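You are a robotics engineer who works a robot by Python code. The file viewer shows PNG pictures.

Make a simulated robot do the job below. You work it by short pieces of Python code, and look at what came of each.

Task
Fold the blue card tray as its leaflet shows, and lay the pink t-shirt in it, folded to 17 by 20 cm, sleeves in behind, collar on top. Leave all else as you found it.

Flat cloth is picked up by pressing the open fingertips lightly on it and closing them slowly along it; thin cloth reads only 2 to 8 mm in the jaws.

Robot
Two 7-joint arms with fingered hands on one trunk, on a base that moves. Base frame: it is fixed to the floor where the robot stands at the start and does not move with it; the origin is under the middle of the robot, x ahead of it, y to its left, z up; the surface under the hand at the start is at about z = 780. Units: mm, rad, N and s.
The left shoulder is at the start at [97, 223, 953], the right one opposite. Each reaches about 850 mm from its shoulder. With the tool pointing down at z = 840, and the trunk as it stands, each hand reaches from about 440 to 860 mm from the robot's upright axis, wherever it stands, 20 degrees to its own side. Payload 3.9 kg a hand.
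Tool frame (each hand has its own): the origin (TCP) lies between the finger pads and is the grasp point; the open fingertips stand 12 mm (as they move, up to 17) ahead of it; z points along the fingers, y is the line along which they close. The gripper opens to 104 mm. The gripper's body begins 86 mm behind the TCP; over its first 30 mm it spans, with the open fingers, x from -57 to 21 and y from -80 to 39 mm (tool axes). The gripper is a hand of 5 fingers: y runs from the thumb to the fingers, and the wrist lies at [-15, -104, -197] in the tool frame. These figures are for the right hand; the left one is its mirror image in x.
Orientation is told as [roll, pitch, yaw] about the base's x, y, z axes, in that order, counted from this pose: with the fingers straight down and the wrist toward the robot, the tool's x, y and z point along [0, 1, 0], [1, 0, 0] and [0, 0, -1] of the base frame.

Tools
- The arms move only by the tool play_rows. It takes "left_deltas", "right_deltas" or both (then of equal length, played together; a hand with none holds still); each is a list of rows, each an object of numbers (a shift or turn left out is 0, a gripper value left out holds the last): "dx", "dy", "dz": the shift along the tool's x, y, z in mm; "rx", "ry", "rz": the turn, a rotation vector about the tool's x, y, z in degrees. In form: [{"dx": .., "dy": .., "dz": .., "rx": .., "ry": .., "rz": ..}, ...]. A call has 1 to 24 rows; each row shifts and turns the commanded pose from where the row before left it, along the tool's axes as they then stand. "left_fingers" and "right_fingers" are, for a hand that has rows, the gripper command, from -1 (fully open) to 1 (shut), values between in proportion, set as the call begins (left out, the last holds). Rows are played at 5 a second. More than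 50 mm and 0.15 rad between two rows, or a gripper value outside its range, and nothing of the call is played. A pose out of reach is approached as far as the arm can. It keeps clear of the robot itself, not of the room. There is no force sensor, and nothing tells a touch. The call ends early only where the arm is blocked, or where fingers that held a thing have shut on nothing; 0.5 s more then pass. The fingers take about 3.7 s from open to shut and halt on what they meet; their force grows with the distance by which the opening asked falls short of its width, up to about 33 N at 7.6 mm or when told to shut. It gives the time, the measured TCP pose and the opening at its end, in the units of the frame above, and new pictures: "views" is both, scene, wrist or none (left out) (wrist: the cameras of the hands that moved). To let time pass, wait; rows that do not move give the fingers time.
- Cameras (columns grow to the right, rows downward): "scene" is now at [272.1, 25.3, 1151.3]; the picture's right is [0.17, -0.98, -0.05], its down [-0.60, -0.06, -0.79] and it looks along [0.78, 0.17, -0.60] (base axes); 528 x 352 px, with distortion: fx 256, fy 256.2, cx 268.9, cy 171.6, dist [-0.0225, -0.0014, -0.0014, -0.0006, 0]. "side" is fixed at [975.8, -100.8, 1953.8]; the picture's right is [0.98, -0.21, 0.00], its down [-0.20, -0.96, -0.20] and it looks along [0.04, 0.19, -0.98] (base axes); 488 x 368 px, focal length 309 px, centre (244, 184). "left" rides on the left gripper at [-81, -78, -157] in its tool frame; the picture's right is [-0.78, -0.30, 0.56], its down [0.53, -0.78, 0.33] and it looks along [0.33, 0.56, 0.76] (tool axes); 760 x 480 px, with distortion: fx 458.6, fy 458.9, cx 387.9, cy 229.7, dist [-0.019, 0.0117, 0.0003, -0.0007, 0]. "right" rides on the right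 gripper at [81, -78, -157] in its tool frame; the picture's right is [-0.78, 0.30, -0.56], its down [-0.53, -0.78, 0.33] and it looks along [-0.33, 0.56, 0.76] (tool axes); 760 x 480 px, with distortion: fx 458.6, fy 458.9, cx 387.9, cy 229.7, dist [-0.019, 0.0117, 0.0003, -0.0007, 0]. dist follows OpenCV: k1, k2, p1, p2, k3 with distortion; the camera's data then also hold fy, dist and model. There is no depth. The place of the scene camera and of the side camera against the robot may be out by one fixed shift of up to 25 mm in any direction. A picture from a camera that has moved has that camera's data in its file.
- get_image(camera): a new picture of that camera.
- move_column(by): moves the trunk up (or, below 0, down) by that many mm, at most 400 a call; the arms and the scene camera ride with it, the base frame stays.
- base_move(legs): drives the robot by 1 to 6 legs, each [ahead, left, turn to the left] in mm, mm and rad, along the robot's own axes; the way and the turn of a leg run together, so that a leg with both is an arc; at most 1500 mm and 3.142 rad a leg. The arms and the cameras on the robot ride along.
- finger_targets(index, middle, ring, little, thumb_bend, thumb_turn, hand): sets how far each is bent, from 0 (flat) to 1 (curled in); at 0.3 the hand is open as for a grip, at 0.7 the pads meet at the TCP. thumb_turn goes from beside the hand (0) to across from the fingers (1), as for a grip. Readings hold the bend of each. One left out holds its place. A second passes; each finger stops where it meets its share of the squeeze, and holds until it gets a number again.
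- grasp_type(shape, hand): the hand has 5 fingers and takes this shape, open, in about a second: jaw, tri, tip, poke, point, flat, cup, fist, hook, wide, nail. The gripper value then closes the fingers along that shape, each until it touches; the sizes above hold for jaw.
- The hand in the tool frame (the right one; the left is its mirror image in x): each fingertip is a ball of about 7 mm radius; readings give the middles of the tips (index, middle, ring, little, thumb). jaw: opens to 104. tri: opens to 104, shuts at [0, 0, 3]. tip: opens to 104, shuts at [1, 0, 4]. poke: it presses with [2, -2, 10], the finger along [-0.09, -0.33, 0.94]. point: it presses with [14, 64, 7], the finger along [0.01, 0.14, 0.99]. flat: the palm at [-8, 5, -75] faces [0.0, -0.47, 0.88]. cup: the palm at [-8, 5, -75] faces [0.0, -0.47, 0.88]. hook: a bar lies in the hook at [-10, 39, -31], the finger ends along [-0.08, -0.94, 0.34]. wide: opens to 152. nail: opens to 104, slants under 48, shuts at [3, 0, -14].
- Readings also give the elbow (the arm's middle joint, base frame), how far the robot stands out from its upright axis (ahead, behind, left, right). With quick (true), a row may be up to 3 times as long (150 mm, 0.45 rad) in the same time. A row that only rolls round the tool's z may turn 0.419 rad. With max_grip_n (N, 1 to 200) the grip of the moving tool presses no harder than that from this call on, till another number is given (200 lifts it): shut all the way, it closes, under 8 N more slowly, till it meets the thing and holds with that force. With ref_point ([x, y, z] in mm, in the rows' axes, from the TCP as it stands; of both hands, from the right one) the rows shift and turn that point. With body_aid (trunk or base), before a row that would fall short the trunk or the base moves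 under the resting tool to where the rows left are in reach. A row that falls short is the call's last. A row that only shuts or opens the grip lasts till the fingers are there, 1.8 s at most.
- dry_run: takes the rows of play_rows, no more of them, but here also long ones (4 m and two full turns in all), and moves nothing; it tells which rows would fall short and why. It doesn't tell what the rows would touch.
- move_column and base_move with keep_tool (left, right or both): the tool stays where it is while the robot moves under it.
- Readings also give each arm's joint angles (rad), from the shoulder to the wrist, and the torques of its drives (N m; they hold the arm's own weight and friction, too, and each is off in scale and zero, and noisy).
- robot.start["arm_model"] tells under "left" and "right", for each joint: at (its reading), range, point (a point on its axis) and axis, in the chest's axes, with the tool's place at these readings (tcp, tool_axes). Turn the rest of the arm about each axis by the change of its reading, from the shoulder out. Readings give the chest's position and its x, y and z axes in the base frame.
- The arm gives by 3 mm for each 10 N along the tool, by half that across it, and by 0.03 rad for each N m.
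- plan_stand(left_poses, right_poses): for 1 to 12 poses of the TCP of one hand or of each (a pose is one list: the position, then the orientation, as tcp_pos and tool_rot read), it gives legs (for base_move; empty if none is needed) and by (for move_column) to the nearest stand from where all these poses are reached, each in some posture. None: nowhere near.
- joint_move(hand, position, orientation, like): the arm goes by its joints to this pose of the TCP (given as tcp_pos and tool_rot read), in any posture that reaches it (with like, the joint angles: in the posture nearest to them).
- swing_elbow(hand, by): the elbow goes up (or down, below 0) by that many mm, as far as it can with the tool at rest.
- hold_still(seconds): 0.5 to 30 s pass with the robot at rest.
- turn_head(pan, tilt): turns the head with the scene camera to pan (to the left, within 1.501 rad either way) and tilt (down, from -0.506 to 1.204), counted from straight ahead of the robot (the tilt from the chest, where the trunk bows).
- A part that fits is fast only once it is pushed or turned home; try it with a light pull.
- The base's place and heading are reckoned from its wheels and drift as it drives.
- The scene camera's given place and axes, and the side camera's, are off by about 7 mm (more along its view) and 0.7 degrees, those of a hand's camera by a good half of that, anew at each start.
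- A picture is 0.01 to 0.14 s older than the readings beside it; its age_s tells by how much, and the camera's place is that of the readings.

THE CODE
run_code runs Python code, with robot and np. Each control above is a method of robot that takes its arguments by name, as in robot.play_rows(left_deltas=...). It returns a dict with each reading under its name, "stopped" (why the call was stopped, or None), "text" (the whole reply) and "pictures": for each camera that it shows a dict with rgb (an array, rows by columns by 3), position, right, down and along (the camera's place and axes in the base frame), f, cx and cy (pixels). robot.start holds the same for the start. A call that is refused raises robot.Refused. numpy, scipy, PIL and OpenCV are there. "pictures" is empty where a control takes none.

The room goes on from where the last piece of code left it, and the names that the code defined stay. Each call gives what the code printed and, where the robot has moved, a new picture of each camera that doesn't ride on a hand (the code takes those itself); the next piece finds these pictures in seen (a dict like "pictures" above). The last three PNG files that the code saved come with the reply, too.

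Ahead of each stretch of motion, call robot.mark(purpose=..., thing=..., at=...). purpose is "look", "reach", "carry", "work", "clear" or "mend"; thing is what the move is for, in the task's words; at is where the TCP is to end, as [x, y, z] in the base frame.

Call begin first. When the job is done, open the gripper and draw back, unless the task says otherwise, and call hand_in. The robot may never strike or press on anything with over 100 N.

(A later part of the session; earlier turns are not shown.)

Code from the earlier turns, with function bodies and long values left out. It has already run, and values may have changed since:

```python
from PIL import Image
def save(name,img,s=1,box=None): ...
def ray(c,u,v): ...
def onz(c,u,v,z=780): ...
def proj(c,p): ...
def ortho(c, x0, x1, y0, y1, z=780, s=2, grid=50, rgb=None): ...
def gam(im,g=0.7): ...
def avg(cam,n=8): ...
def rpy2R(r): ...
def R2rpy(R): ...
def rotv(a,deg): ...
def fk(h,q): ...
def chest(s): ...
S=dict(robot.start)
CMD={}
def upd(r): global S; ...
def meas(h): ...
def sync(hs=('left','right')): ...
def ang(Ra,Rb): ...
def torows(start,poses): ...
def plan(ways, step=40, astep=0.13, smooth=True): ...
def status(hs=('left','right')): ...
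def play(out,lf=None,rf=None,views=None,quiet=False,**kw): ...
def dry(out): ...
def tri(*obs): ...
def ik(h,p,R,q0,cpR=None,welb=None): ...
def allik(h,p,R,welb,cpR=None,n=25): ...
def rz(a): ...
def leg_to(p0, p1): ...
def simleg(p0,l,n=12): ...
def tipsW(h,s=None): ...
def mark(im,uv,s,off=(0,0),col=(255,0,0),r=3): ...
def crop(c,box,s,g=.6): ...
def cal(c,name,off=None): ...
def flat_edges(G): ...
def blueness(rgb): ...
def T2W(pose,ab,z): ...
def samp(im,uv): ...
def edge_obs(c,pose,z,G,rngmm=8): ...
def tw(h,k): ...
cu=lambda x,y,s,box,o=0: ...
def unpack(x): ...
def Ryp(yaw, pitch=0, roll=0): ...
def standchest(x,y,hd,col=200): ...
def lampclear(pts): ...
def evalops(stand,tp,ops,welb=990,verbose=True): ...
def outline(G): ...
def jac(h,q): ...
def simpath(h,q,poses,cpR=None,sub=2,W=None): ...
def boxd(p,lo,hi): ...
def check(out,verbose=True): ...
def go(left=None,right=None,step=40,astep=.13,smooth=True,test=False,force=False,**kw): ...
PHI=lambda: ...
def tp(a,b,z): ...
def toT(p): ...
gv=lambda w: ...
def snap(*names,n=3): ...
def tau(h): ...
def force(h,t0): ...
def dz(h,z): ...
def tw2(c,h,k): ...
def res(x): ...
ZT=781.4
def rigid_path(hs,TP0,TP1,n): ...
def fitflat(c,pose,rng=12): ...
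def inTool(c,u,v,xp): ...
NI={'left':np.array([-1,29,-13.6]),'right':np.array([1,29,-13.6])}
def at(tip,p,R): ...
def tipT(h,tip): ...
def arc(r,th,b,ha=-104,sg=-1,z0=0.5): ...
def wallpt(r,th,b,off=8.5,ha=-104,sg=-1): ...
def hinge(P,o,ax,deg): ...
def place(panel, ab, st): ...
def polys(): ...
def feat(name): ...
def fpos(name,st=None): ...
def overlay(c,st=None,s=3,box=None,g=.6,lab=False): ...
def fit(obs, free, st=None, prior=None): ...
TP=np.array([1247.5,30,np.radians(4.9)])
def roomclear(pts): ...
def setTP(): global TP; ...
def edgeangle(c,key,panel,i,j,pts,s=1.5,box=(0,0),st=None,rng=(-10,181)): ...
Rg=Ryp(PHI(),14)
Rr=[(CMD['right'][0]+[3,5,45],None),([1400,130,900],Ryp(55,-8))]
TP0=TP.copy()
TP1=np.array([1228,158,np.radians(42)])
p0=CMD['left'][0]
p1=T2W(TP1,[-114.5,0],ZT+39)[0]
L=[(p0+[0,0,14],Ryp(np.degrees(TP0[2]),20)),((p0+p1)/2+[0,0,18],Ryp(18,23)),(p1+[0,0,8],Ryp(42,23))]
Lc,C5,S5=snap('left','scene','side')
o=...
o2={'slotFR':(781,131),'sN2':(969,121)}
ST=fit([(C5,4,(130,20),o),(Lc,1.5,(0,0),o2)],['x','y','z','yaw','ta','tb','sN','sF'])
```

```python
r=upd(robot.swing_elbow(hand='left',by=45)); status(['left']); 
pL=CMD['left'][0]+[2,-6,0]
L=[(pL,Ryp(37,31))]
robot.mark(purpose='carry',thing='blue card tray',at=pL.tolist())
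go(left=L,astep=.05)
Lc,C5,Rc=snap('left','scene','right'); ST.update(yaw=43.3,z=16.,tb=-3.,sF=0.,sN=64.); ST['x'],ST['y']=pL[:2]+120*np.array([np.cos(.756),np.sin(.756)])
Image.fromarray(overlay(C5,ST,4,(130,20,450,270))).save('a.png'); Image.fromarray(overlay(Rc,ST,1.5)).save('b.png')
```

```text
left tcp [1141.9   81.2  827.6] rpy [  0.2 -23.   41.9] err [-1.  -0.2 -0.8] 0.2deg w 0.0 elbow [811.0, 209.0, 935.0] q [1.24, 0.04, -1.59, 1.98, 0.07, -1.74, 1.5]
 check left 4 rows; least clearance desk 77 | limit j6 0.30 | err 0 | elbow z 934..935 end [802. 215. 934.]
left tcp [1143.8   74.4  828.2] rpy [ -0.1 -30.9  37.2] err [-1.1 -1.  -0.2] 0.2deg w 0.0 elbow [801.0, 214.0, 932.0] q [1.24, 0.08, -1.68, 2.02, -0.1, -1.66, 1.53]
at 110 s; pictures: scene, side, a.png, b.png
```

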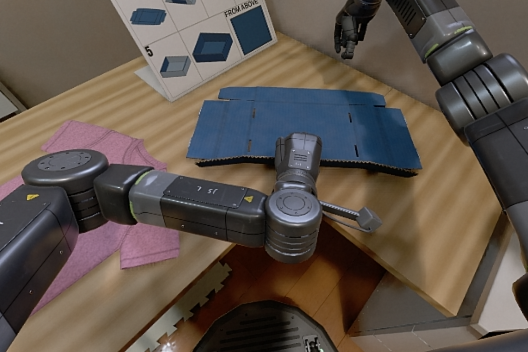

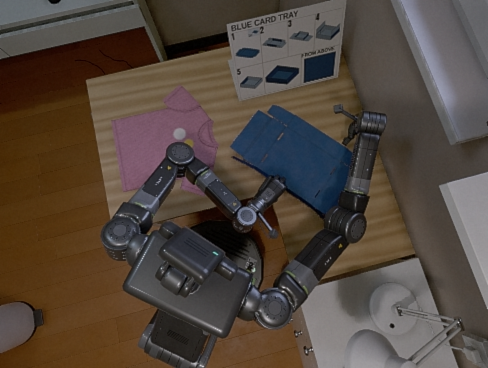

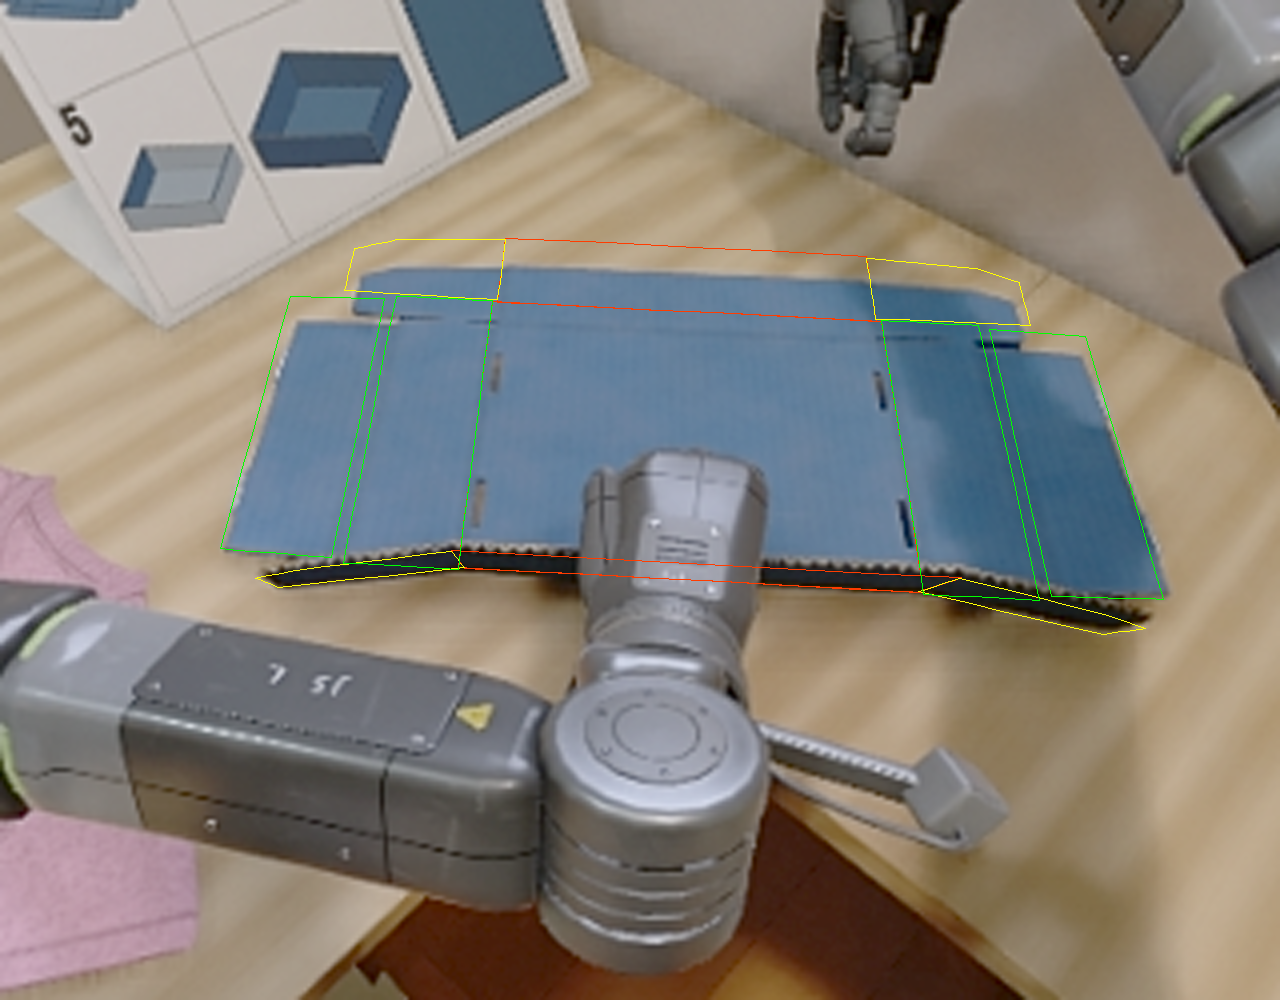

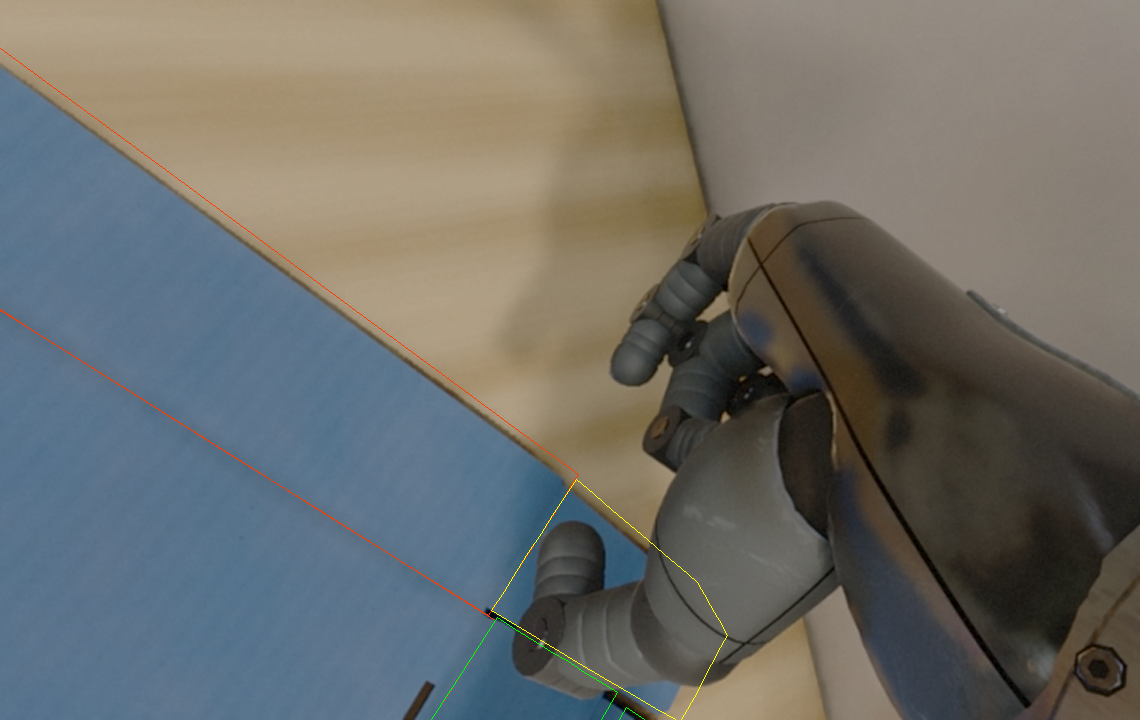

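```python
o={'iL1':(296,322),'iL2':(221,550),'eFL3':(357,280),'eFL4':(353,314),'slotFL':(496,372),'slotNL':(478,502),'slotFR':(880,390),'slotNR':(906,523),'iR1':(1081,358),'iR2':(1168,596),'eFR3':(1016,303),'eFR4':(1021,343),'eNL3':(257,575),'eNR3':(1152,617)}
ST=fit([(C5,4,(130,20),o),(Rc,1.5,(0,0),{'sF3':(487,611),'sF2':(566,482)})],['x','y','z','yaw','ta','tb','sN','sF']); setTP()
print(toT([fpos(n) for n in('sN0','sN1','sN2','sN3','sF0','sF1','sF2','iL1','iR1')]),toT(tipsW('left')[[0,1,4]])); print(S['left_fingertips'])
Image.fromarray(overlay(Lc,ST,1.5)).save('a.png')
```

```text
{'x': 1233.2, 'y': 155.9, 'z': 8.0, 'yaw': 42.8, 'ta': -1.2, 'tb': 2.1, 'sN': 62.8, 'sF': 3.8} rms px 1.02
[[-104.   123.1    9.2]
 [-130.8  124.3   66.3]
 [-130.6 -121.9   71.5]
 [-103.8 -123.1   14.4]
 [ 103.8  123.1    1.6]
 [ 166.8  123.2    3.4]
 [ 167.  -123.     8.5]
 [  99.7  258.3   -1.1]
 [ 100.1 -258.3    9.7]] [[-114.9   -7.1   45.2]
 [-114.3   11.4   45.3]
 [-126.8    0.7   40.3]]
[[-7.4, 5.0, 4.9], [11.1, 4.0, 4.1], [28.0, 2.8, 0.4], [43.2, 2.2, -11.6], [-0.8, -8.3, 2.6]]
at 110 s; pictures: a.png
```

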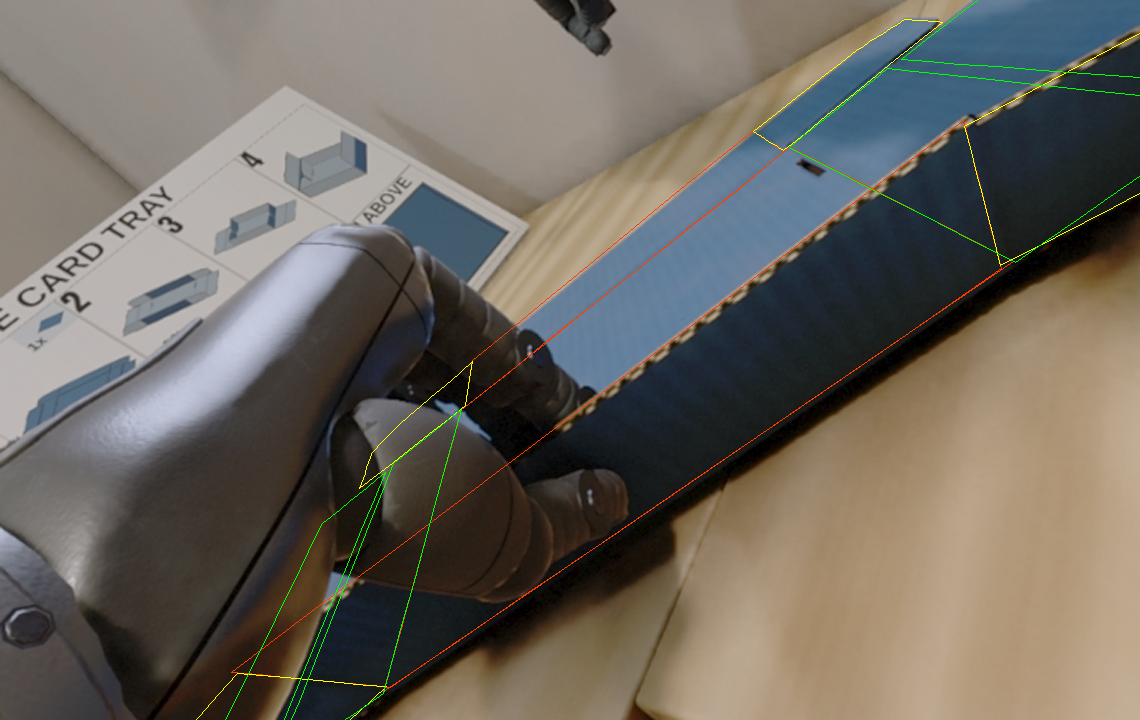

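```python
Rr_=Ryp(PHI()+3,-20)
robot.mark(purpose='reach',thing='blue card tray',at=at(NI['right'],tp(190,-65,11),Rr_)[0].tolist())
go(left=[(CMD['left'][0]+[0,0,12],None),(CMD['left'][0]+[0,0,22],Ryp(37,33))],right=[at(NI['right'],tp(205,-65,55),Rr_),at(NI['right'],tp(203,-65,30),Rr_)],step=[18,12])
Lc,C5,Rc=snap('left','scene','right'); st=dict(ST,z=30.)
Image.fromarray(overlay(C5,st,4,(130,20,450,270))).save('a.png'); Image.fromarray(overlay(Rc,st,1.5)).save('b.png')
```

```text
check left 7 rows; least clearance desk 77 | limit j6 0.32 | err 0 | elbow z 934..941 end [805. 217. 941.]
 check right 7 rows; least clearance lamp 116 | limit j6 0.47 | err 0 | elbow z 1011..1024 end [1244.  -72. 1011.]
left tcp [1144.3   75.3  850.5] rpy [  0.  -32.9  37.1] err [-0.6 -0.1  0.1] 0.2deg w 0.0 elbow [805.0, 217.0, 942.0] q [1.27, 0.07, -1.67, 2.05, -0.1, -1.69, 1.52]
right tcp [1404.7  223.4  809.3] rpy [ 0.5 20.  46.1] err [-0.   0.8  0.8] 0.5deg w 43.0 elbow [1243.0, -74.0, 1010.0] q [1.43, 0.28, -0.81, 0.57, 0.77, -1.4, 0.3]
at 112 s; pictures: scene, side, a.png, b.png
```

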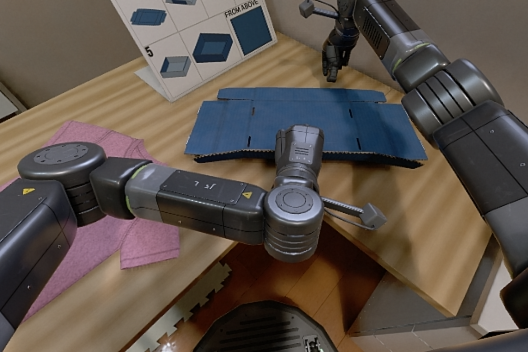

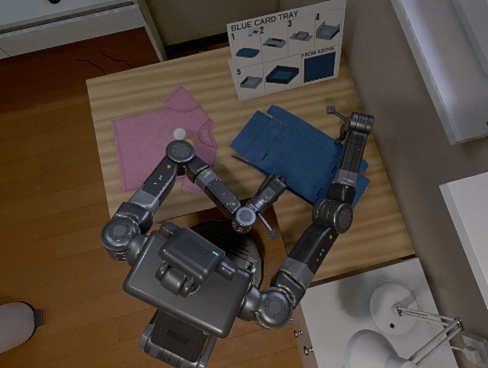

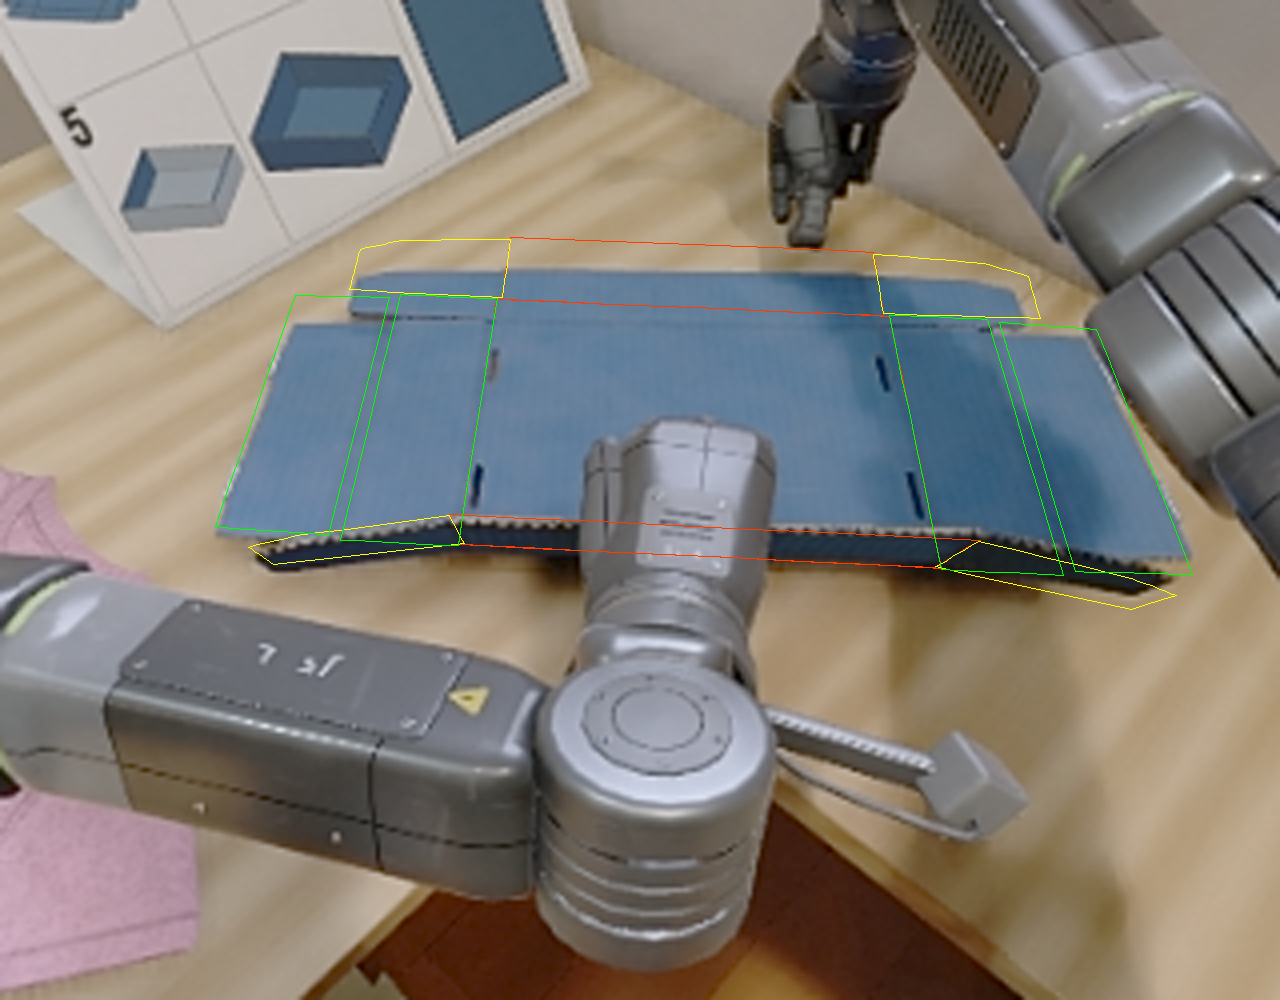

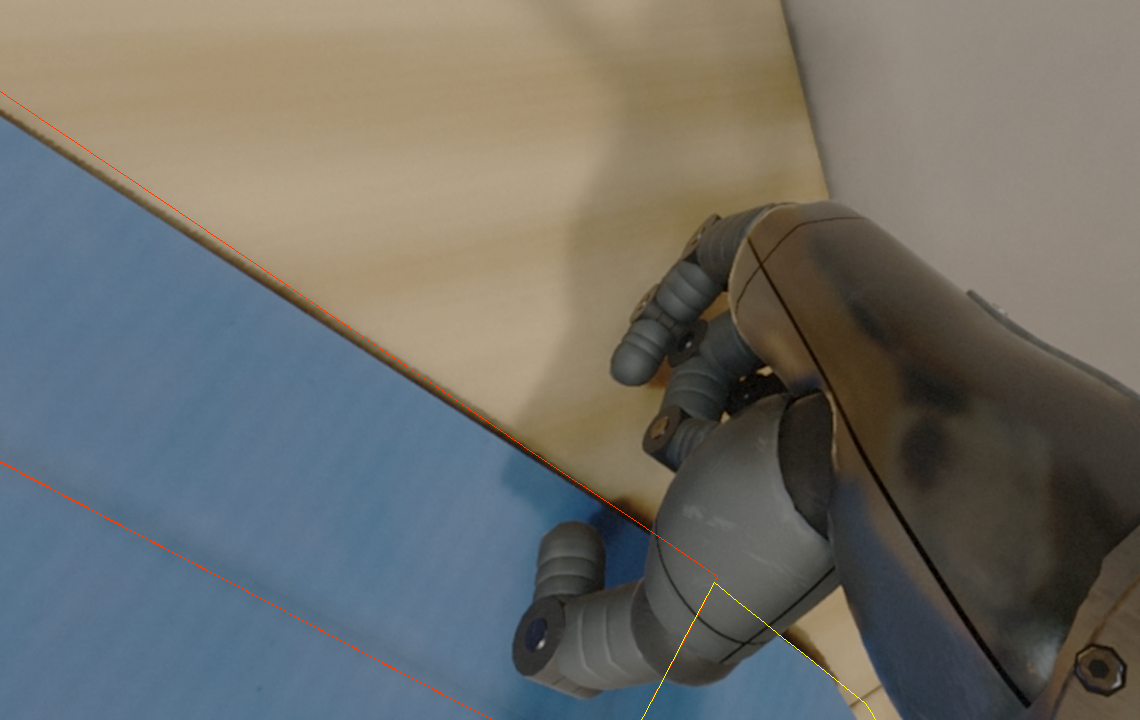

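```python
o={'iL1':(292,325),'iL2':(216,527),'eFL3':(353,285),'eFL4':(349,313),'slotFL':(492,364),'slotNL':(476,486),'slotFR':(883,373),'slotNR':(916,495),'iR1':(1087,335),'iR2':(1189,556),'eFR3':(1016,291),'eFR4':(1026,324),'eNL3':(247,547),'eNR3':(1178,577)}
ST=fit([(C5,4,(130,20),o)],['x','y','z','yaw','ta','tb','sN','sF']); setTP()
print(toT([fpos(n) for n in('sN0','sN1','sN2','sN3','sF0','sF1','sF2','iL1','iR1')]),toT(tipsW('left')[[0,1,4]])); print(S['left_fingertips'])
print(edgeangle(Rc,'sF','sF',1,2,[(200,243),(480,430)],rng=(-20,30)))
Image.fromarray(overlay(Rc,ST,1.5)).save('a.png'); Image.fromarray(overlay(Lc,ST,1.5)).save('b.png')
```

```text
{'x': 1232.6, 'y': 158.0, 'z': 23.8, 'yaw': 43.4, 'ta': -2.3, 'tb': 6.4, 'sN': 60.7, 'sF': -0.1} rms px 0.60
[[-103.9  123.    30.5]
 [-128.4  125.2   88.5]
 [-127.2 -120.8   98.5]
 [-102.8 -123.    40.5]
 [ 102.8  123.     7.2]
 [ 165.4  123.     0. ]
 [ 166.5 -123.    10. ]
 [  98.2  258.2    2.2]
 [ 100.5 -258.2   23.1]] [[-115.1   -6.3   67.5]
 [-114.3   11.1   67.8]
 [-126.6    0.5   62.4]]
[[-6.3, 4.7, 5.0], [11.1, 4.0, 4.1], [28.0, 2.8, 0.4], [43.2, 2.2, -11.6], [-0.8, -8.3, 2.6]]
(np.float64(26.0), np.float64(1.5))
at 112 s; pictures: a.png, b.png
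```

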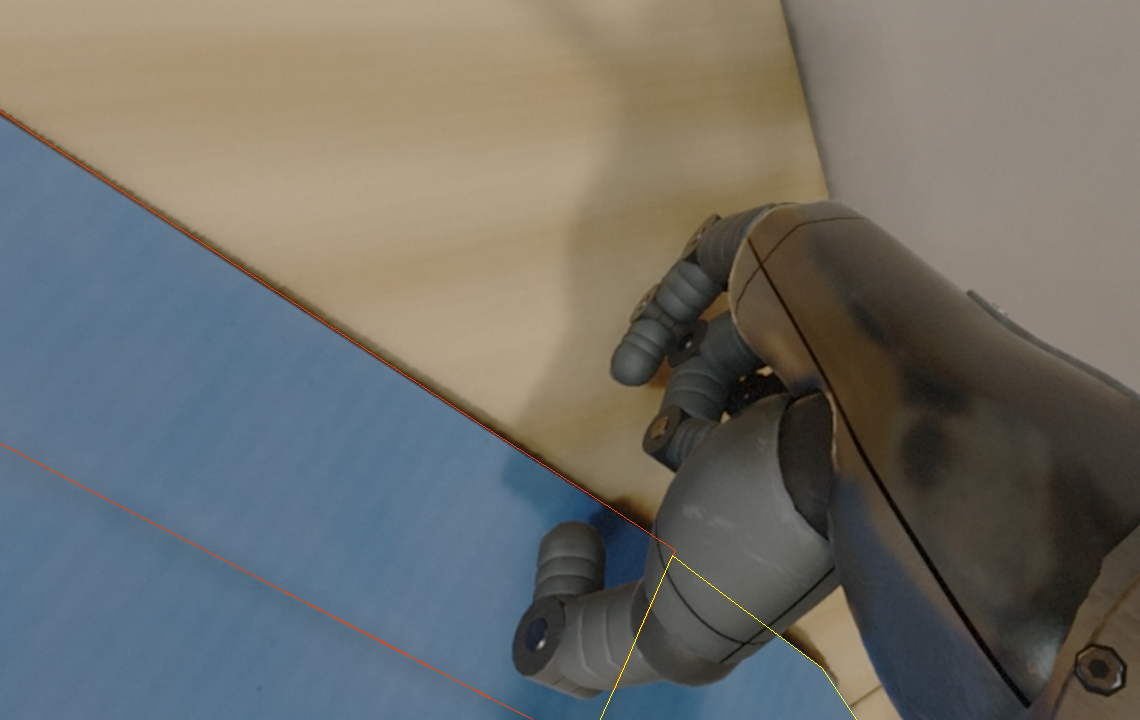

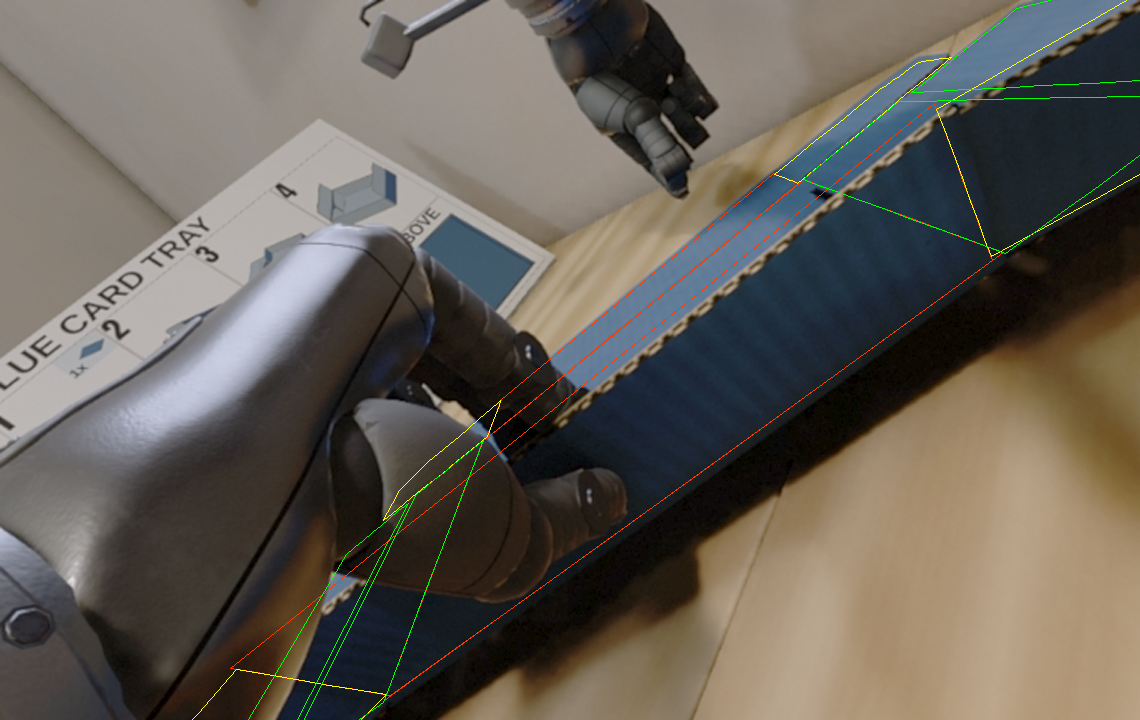

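```python
av=np.r_[np.cos(TP[2]),np.sin(TP[2]),0]; piv=tp(160,200,0); Q=rotv(av,-3.5)
p,R=CMD['left']; pn=piv+Q@(p-piv)+[0,0,3]
go(left=[(pn,Q@R)],step=5,lf=1,max_grip_n=30)
Lc,C5,Rc=snap('left','scene','right'); st=dict(ST,z=ST['z']+14,ta=ST['ta']-3.5)
Image.fromarray(overlay(C5,st,4,(130,20,450,270))).save('a.png'); Image.fromarray(overlay(Rc,st,1.5)).save('b.png')
```

```text
check left 4 rows; least clearance desk 89 | limit j6 0.33 | err 0 | elbow z 943..945 end [797. 224. 945.]
left tcp [1141.4   78.4  865.2] rpy [ -4.2 -33.3  39.3] err [-0.4 -0.3 -0.3] 0.0deg w 0.0 elbow [796.0, 223.0, 942.0] q [1.26, 0.1, -1.63, 2.09, -0.1, -1.68, 1.54]
at 113 s; pictures: scene, side, a.png, b.png
```

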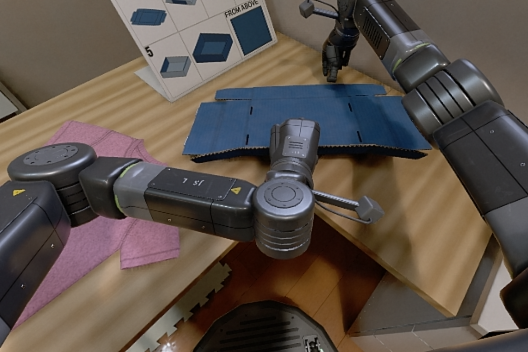

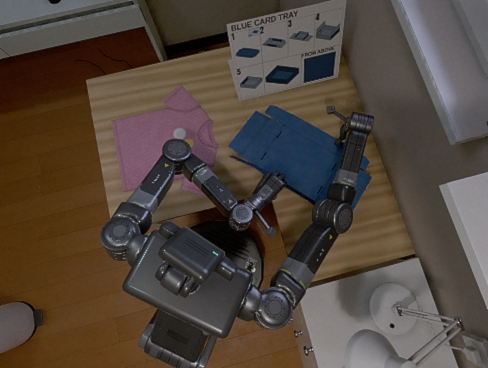

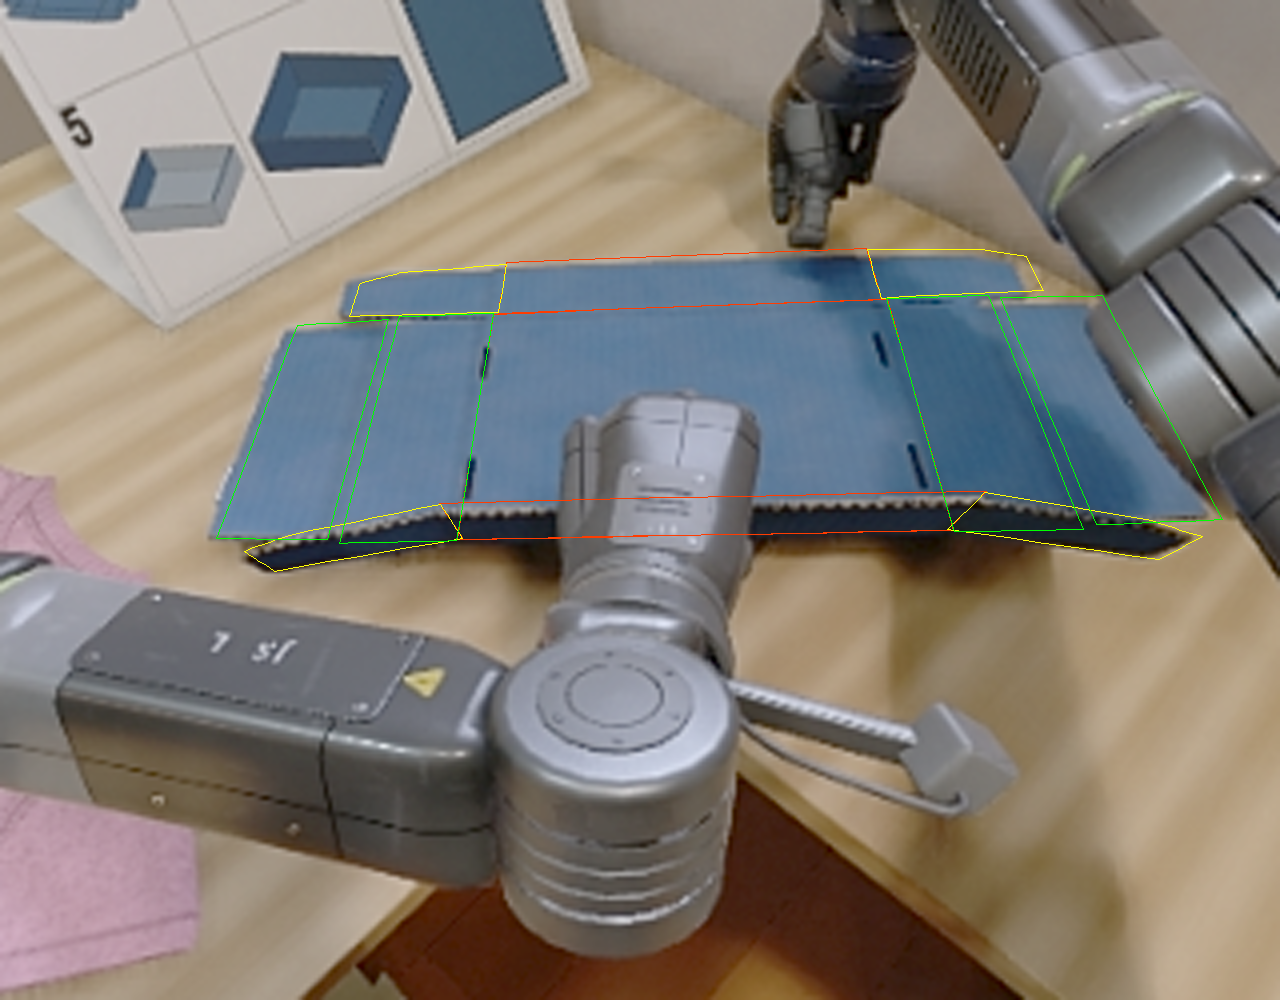

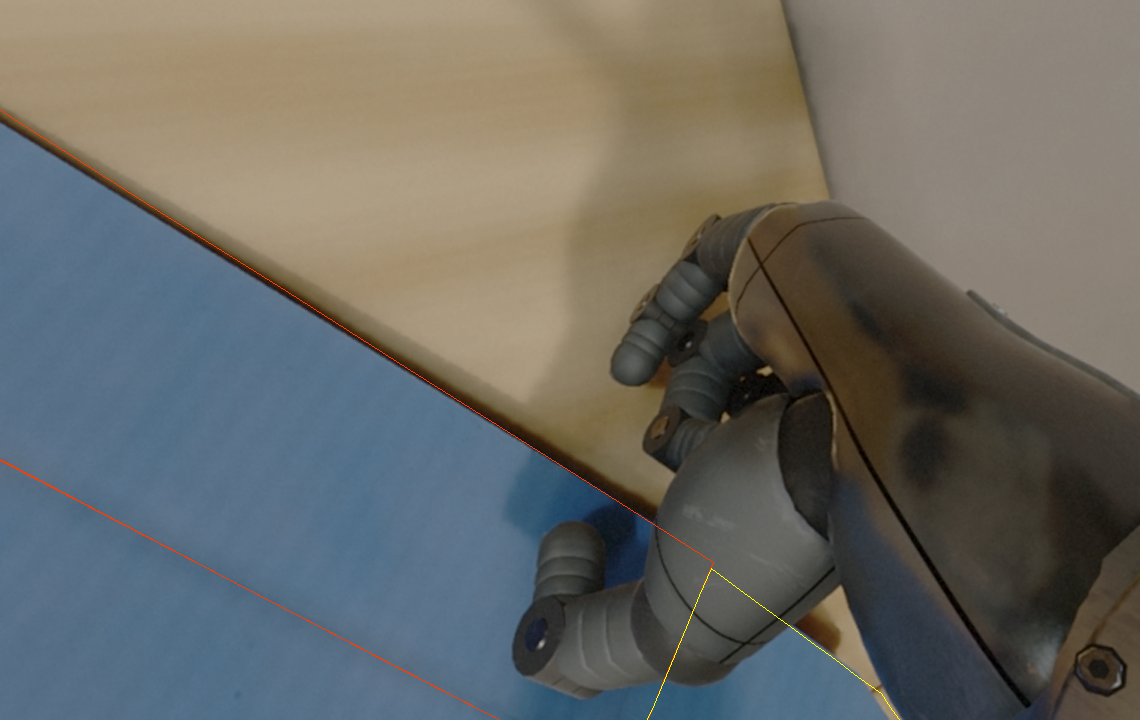

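```python
o={'iL1':(286,329),'iL2':(209,538),'eFL3':(346,282),'eFL4':(342,315),'slotFL':(485,361),'slotNL':(471,477),'slotFR':(880,349),'slotNR':(918,466),'iR2':(1210,516),'eFR3':(1015,265),'eFR4':(1027,296),'eNL3':(240,552),'eNR3':(1196,535)}
ST=fit([(C5,4,(130,20),o)],['x','y','z','yaw','ta','tb','sN','sF'],st); setTP()
print(toT([fpos(n) for n in('sN0','sN3','sF0','sF3','sF1','sF2','iL1','iR1','eFL2')]))
print(toT(tipsW('right')))
Image.fromarray(overlay(Rc,ST,1.5)).save('b.png')
```

```text
{'x': 1230.8, 'y': 160.5, 'z': 35.9, 'yaw': 44.7, 'ta': -4.5, 'tb': 7.7, 'sN': 58.8, 'sF': 3.1} rms px 0.38
[[-104.4  122.7   40.2]
 [-101.8 -122.7   59.4]
 [ 101.8  122.7   12.4]
 [ 104.4 -122.7   31.5]
 [ 164.6  123.     7.3]
 [ 167.2 -122.5   26.4]
 [  96.4  257.6    2.4]
 [ 101.8 -257.6   42.6]
 [ 156.8  196.7    2.1]]
[[ 199.8  -76.2   30.8]
 [ 181.   -86.4   73.1]
 [ 181.3 -103.3   81.4]
 [ 182.  -114.2   89.2]
 [ 144.9  -77.5   51.1]]
at 113 s; pictures: b.png
```

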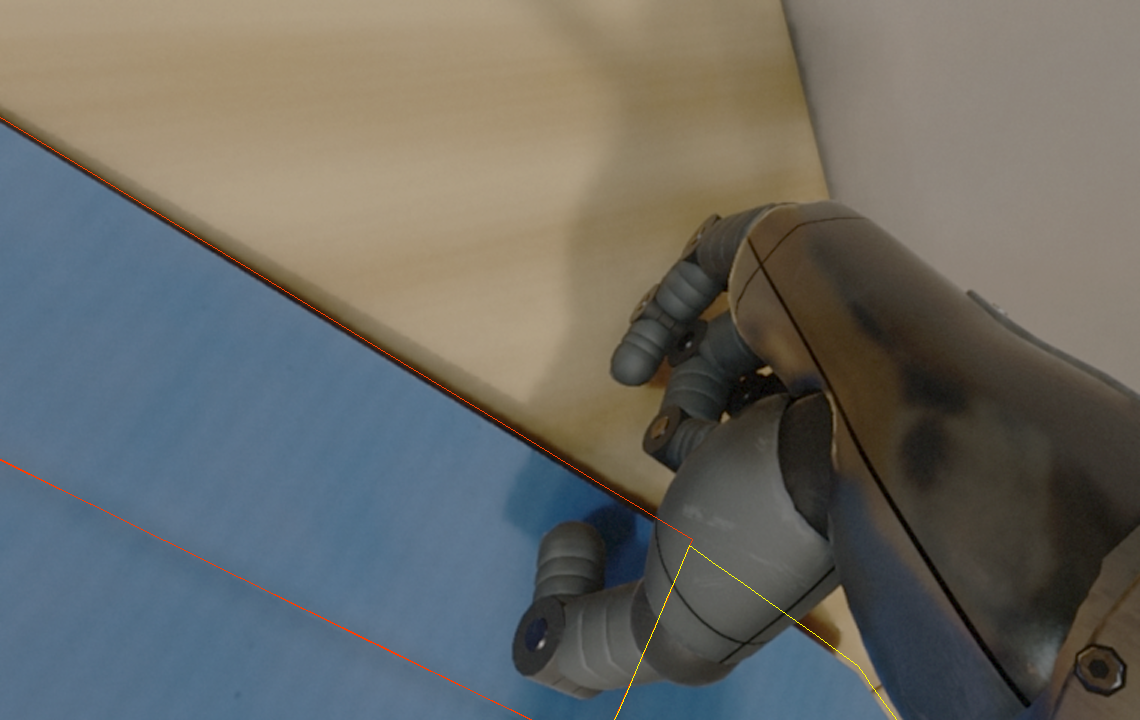

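```python
Rr_=Ryp(PHI(),-29)
Rr=[at(NI['right'],tp(186,-72,13),Ryp(PHI(),-28)),at(NI['right'],tp(176,-70,9.5),Rr_),at(NI['right'],tp(155,-68,9.5),Rr_)]
robot.mark(purpose='reach',thing='blue card tray',at=Rr[-1][0].tolist())
go(right=Rr,test=True)
go(right=Rr,step=[10,8,8]); print(toT(tipsW('right')[[0,4]]))
Rc=snap('right'); Image.fromarray(overlay(Rc,ST,1.5)).save('b.png')
```

```text
check right 4 rows; least clearance lamp 121 | limit j4 0.17 | err 6 | elbow z 994..1039 end [1244.  -79.  994.]
dry: every row is in reach
right fingertips at the last pose, as now bent (base frame): [[1389.0, 222.0, 792.0], [1387.0, 205.0, 837.0], [1399.0, 195.0, 845.0], [1409.0, 189.0, 852.0], [1353.0, 186.0, 821.0]]
 check right 7 rows; least clearance lamp 46 | limit j1 0.00 | err 736 | elbow z 1025..1369 end [1238.  -59. 1121.]
 check right 7 rows; least clearance lamp 46 | limit j1 0.00 | err 736 | elbow z 1025..1369 end [1238.  -59. 1121.]
Traceback (most recent call last):
  File "code62", line 5, in <module>
    go(right=Rr,step=[10,8,8]); print(toT(tipsW('right')[[0,4]]))
    ~~^^^^^^^^^^^^^^^^^^^^^^^^
  File "code20", line 26, in go
    if not ok and not force: check(out); raise RuntimeError('check failed')
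                                         ^^^^^^^^^^^^^^^^^^^^^^^^^^^^^^^^^^
RuntimeError: check failed
at 113 s; pictures: scene, side
```

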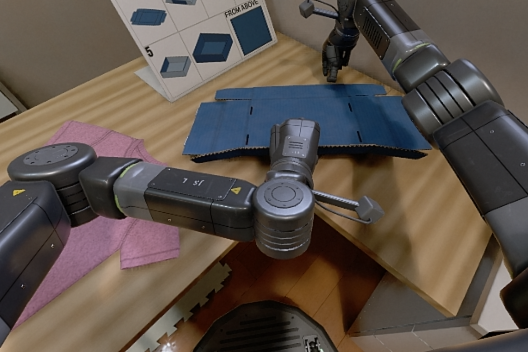

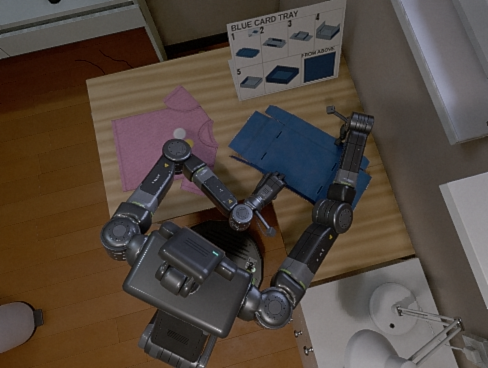

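```python
Rr_=Ryp(PHI(),-27)
Rr=[at(NI['right'],tp(183,-74,19),Ryp(PHI(),-21)),at(NI['right'],tp(174,-73,11.5),Ryp(PHI(),-24)),at(NI['right'],tp(155,-70,9.5),Rr_)]
go(right=Rr,step=[10,8,8]); print(toT(tipsW('right')[[0,4]]))
Rc=snap('right'); Image.fromarray(overlay(Rc,ST,1.5)).save('b.png')
```

```text
check right 7 rows; least clearance lamp 120 | limit j6 0.45 | err 0 | elbow z 985..999 end [1250.  -91.  985.]
right tcp [1368.5  196.8  793.1] rpy [ 0.3 27.1 44.8] err [0.4 0.4 1.2] 0.3deg w 46.0 elbow [1251.0, -93.0, 989.0] q [1.36, 0.34, -0.84, 0.75, 0.83, -1.55, 0.42]
[[156.9 -69.7   9.4]
 [103.7 -70.2  37.7]]
at 115 s; pictures: scene, side, b.png
```

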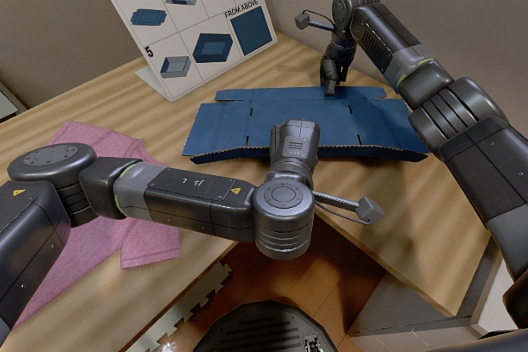

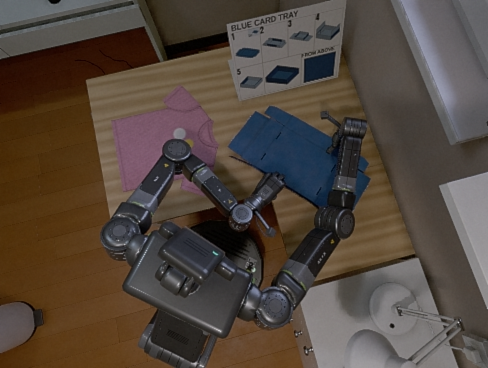

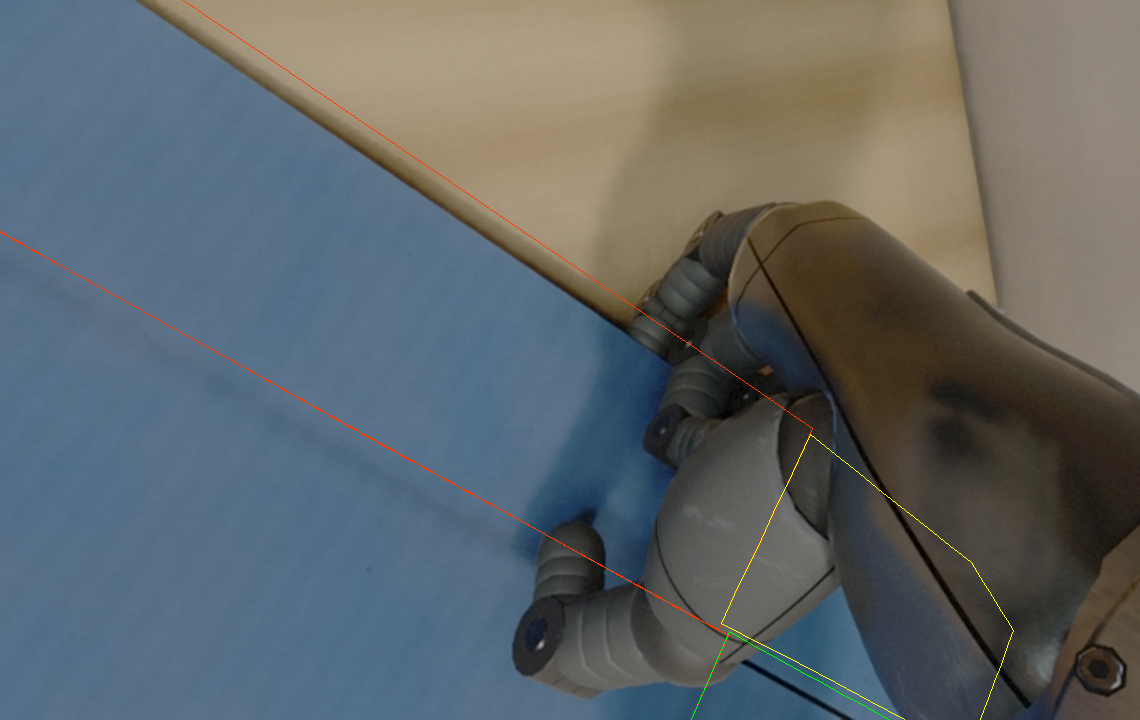

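```python
pn=tp(-117,0,35)
print(toT(CMD['left'][0]))
robot.mark(purpose='carry',thing='blue card tray',at=pn.tolist())
go(left=[(pn,Ryp(38,20))],step=9,astep=.06); status(['right'])
Rc,C5=snap('right','scene'); st=dict(ST,z=8.,ta=0.,tb=-3.,sF=0.,sN=72.)
Image.fromarray(overlay(C5,st,4,(130,20,450,270))).save('a.png'); Image.fromarray(overlay(Rc,st,1.5)).save('b.png')
```

```text
[[-120.8    4.4   84.1]]
 check left 6 rows; least clearance desk 82 | limit j6 0.35 | err 0 | elbow z 936..942 end [806. 212. 936.]
left tcp [1145.8   77.4  820.3] rpy [ -0.4 -20.   38.1] err [-1.7 -0.8  3.9] 0.4deg w 0.0 elbow [805.0, 213.0, 936.0] q [1.24, 0.06, -1.57, 1.96, 0.13, -1.65, 1.46]
right tcp [1368.1  196.4  793.2] rpy [ 0.2 27.1 44.7] err [-0.  -0.   1.3] 0.2deg w 43.8 elbow [1251.0, -93.0, 988.0] q [1.36, 0.34, -0.84, 0.75, 0.83, -1.55, 0.42]
at 117 s; pictures: scene, side, a.png, b.png
```

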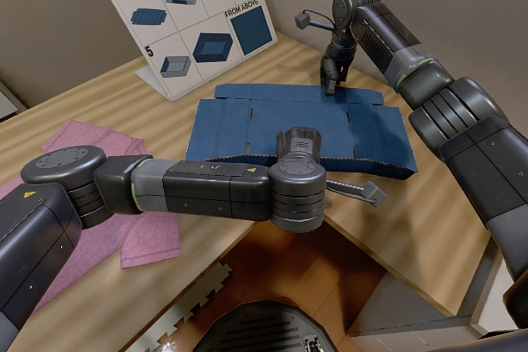

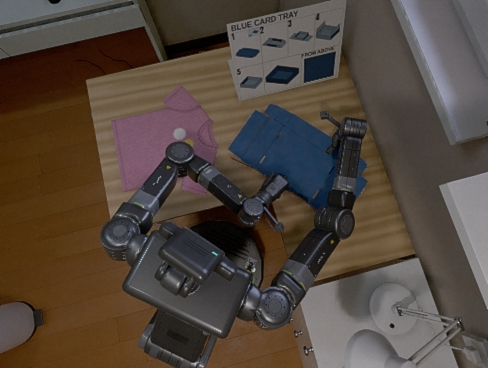

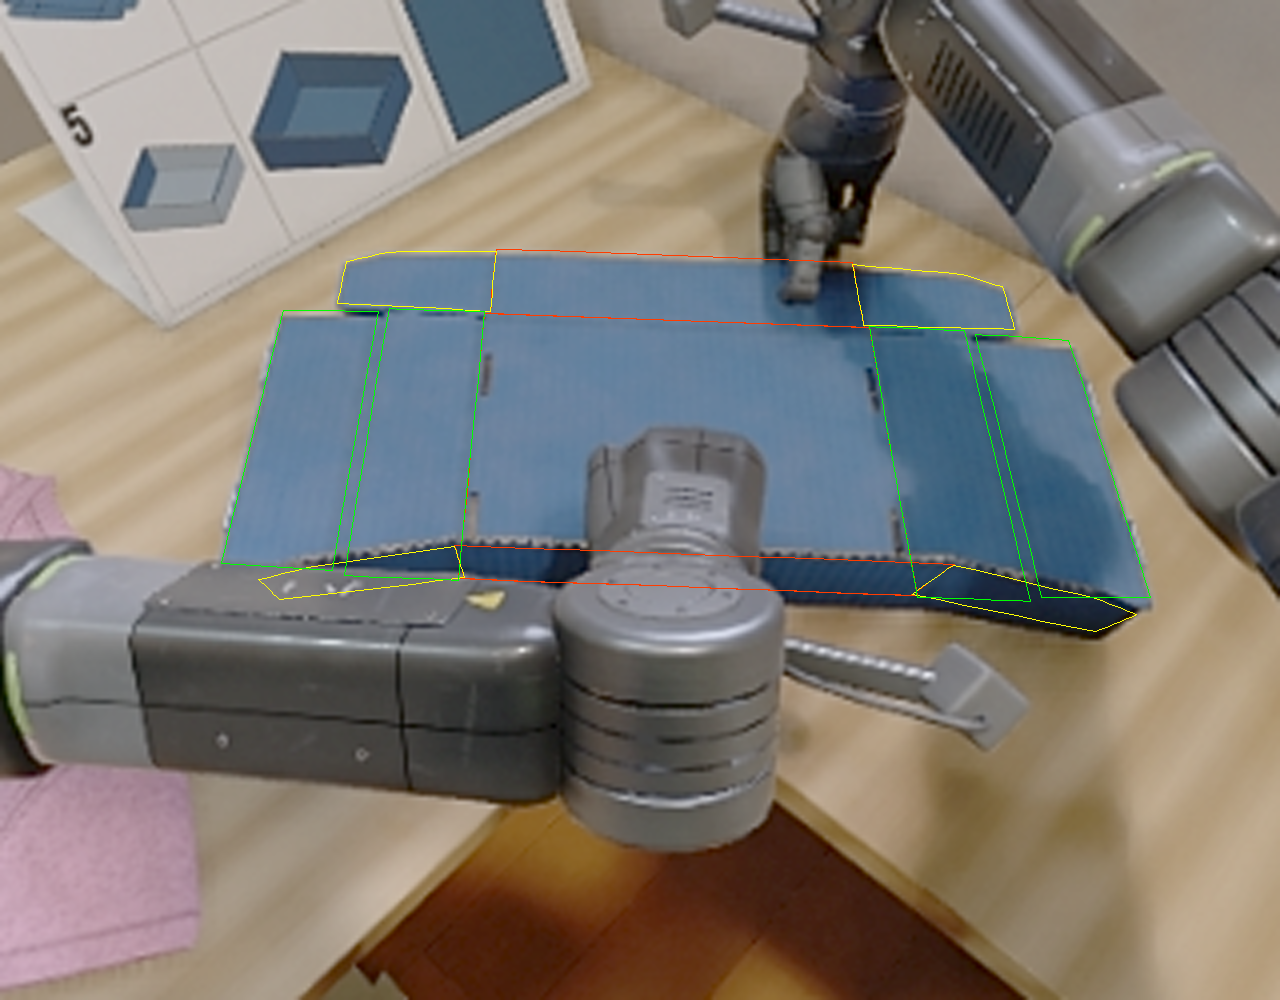

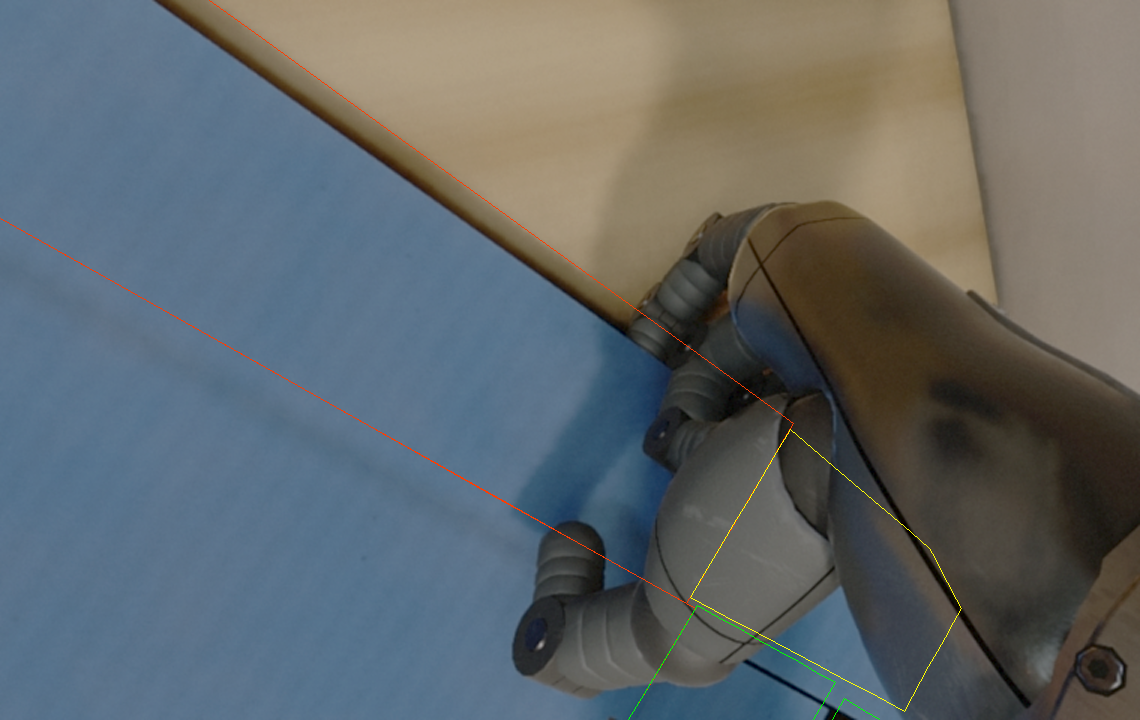

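```python
robot.mark(purpose='reach',thing='blue card tray',at=at(NI['right'],tp(144,-68,10),Rr_)[0].tolist())
go(right=[at(NI['right'],tp(144,-68,10),Rr_)],left=[(CMD['left'][0]+[0,0,2.5],None)],step=6); print(toT(tipsW('right')[[0,4]]))
Rc,C5=snap('right','scene')
Image.fromarray(crop(C5,(130,20,450,270),4)).save('a.png'); Image.fromarray(overlay(Rc,st,1.5)).save('b.png')
```

```text
check left 2 rows; least clearance desk 82 | limit j6 0.37 | err 0 | elbow z 936..937 end [806. 212. 937.]
 check right 2 rows; least clearance lamp 119 | limit j6 0.43 | err 0 | elbow z 979..983 end [1256. -103.  979.]
left tcp [1145.1   75.1  820.9] rpy [ -0.4 -19.6  37.8] err [-2.4 -3.1  2. ] 0.6deg w 0.0 elbow [806.0, 213.0, 936.0] q [1.24, 0.06, -1.57, 1.97, 0.14, -1.65, 1.46]
right tcp [1361.8  191.1  795.2] rpy [ 0.2 26.9 44.6] err [2.9 1.  2.8] 0.3deg w 46.0 elbow [1256.0, -103.0, 981.0] q [1.33, 0.37, -0.83, 0.84, 0.83, -1.58, 0.46]
[[148.4 -69.5  11.7]
 [ 94.8 -69.5  39.7]]
at 118 s; pictures: scene, side, a.png, b.png
```

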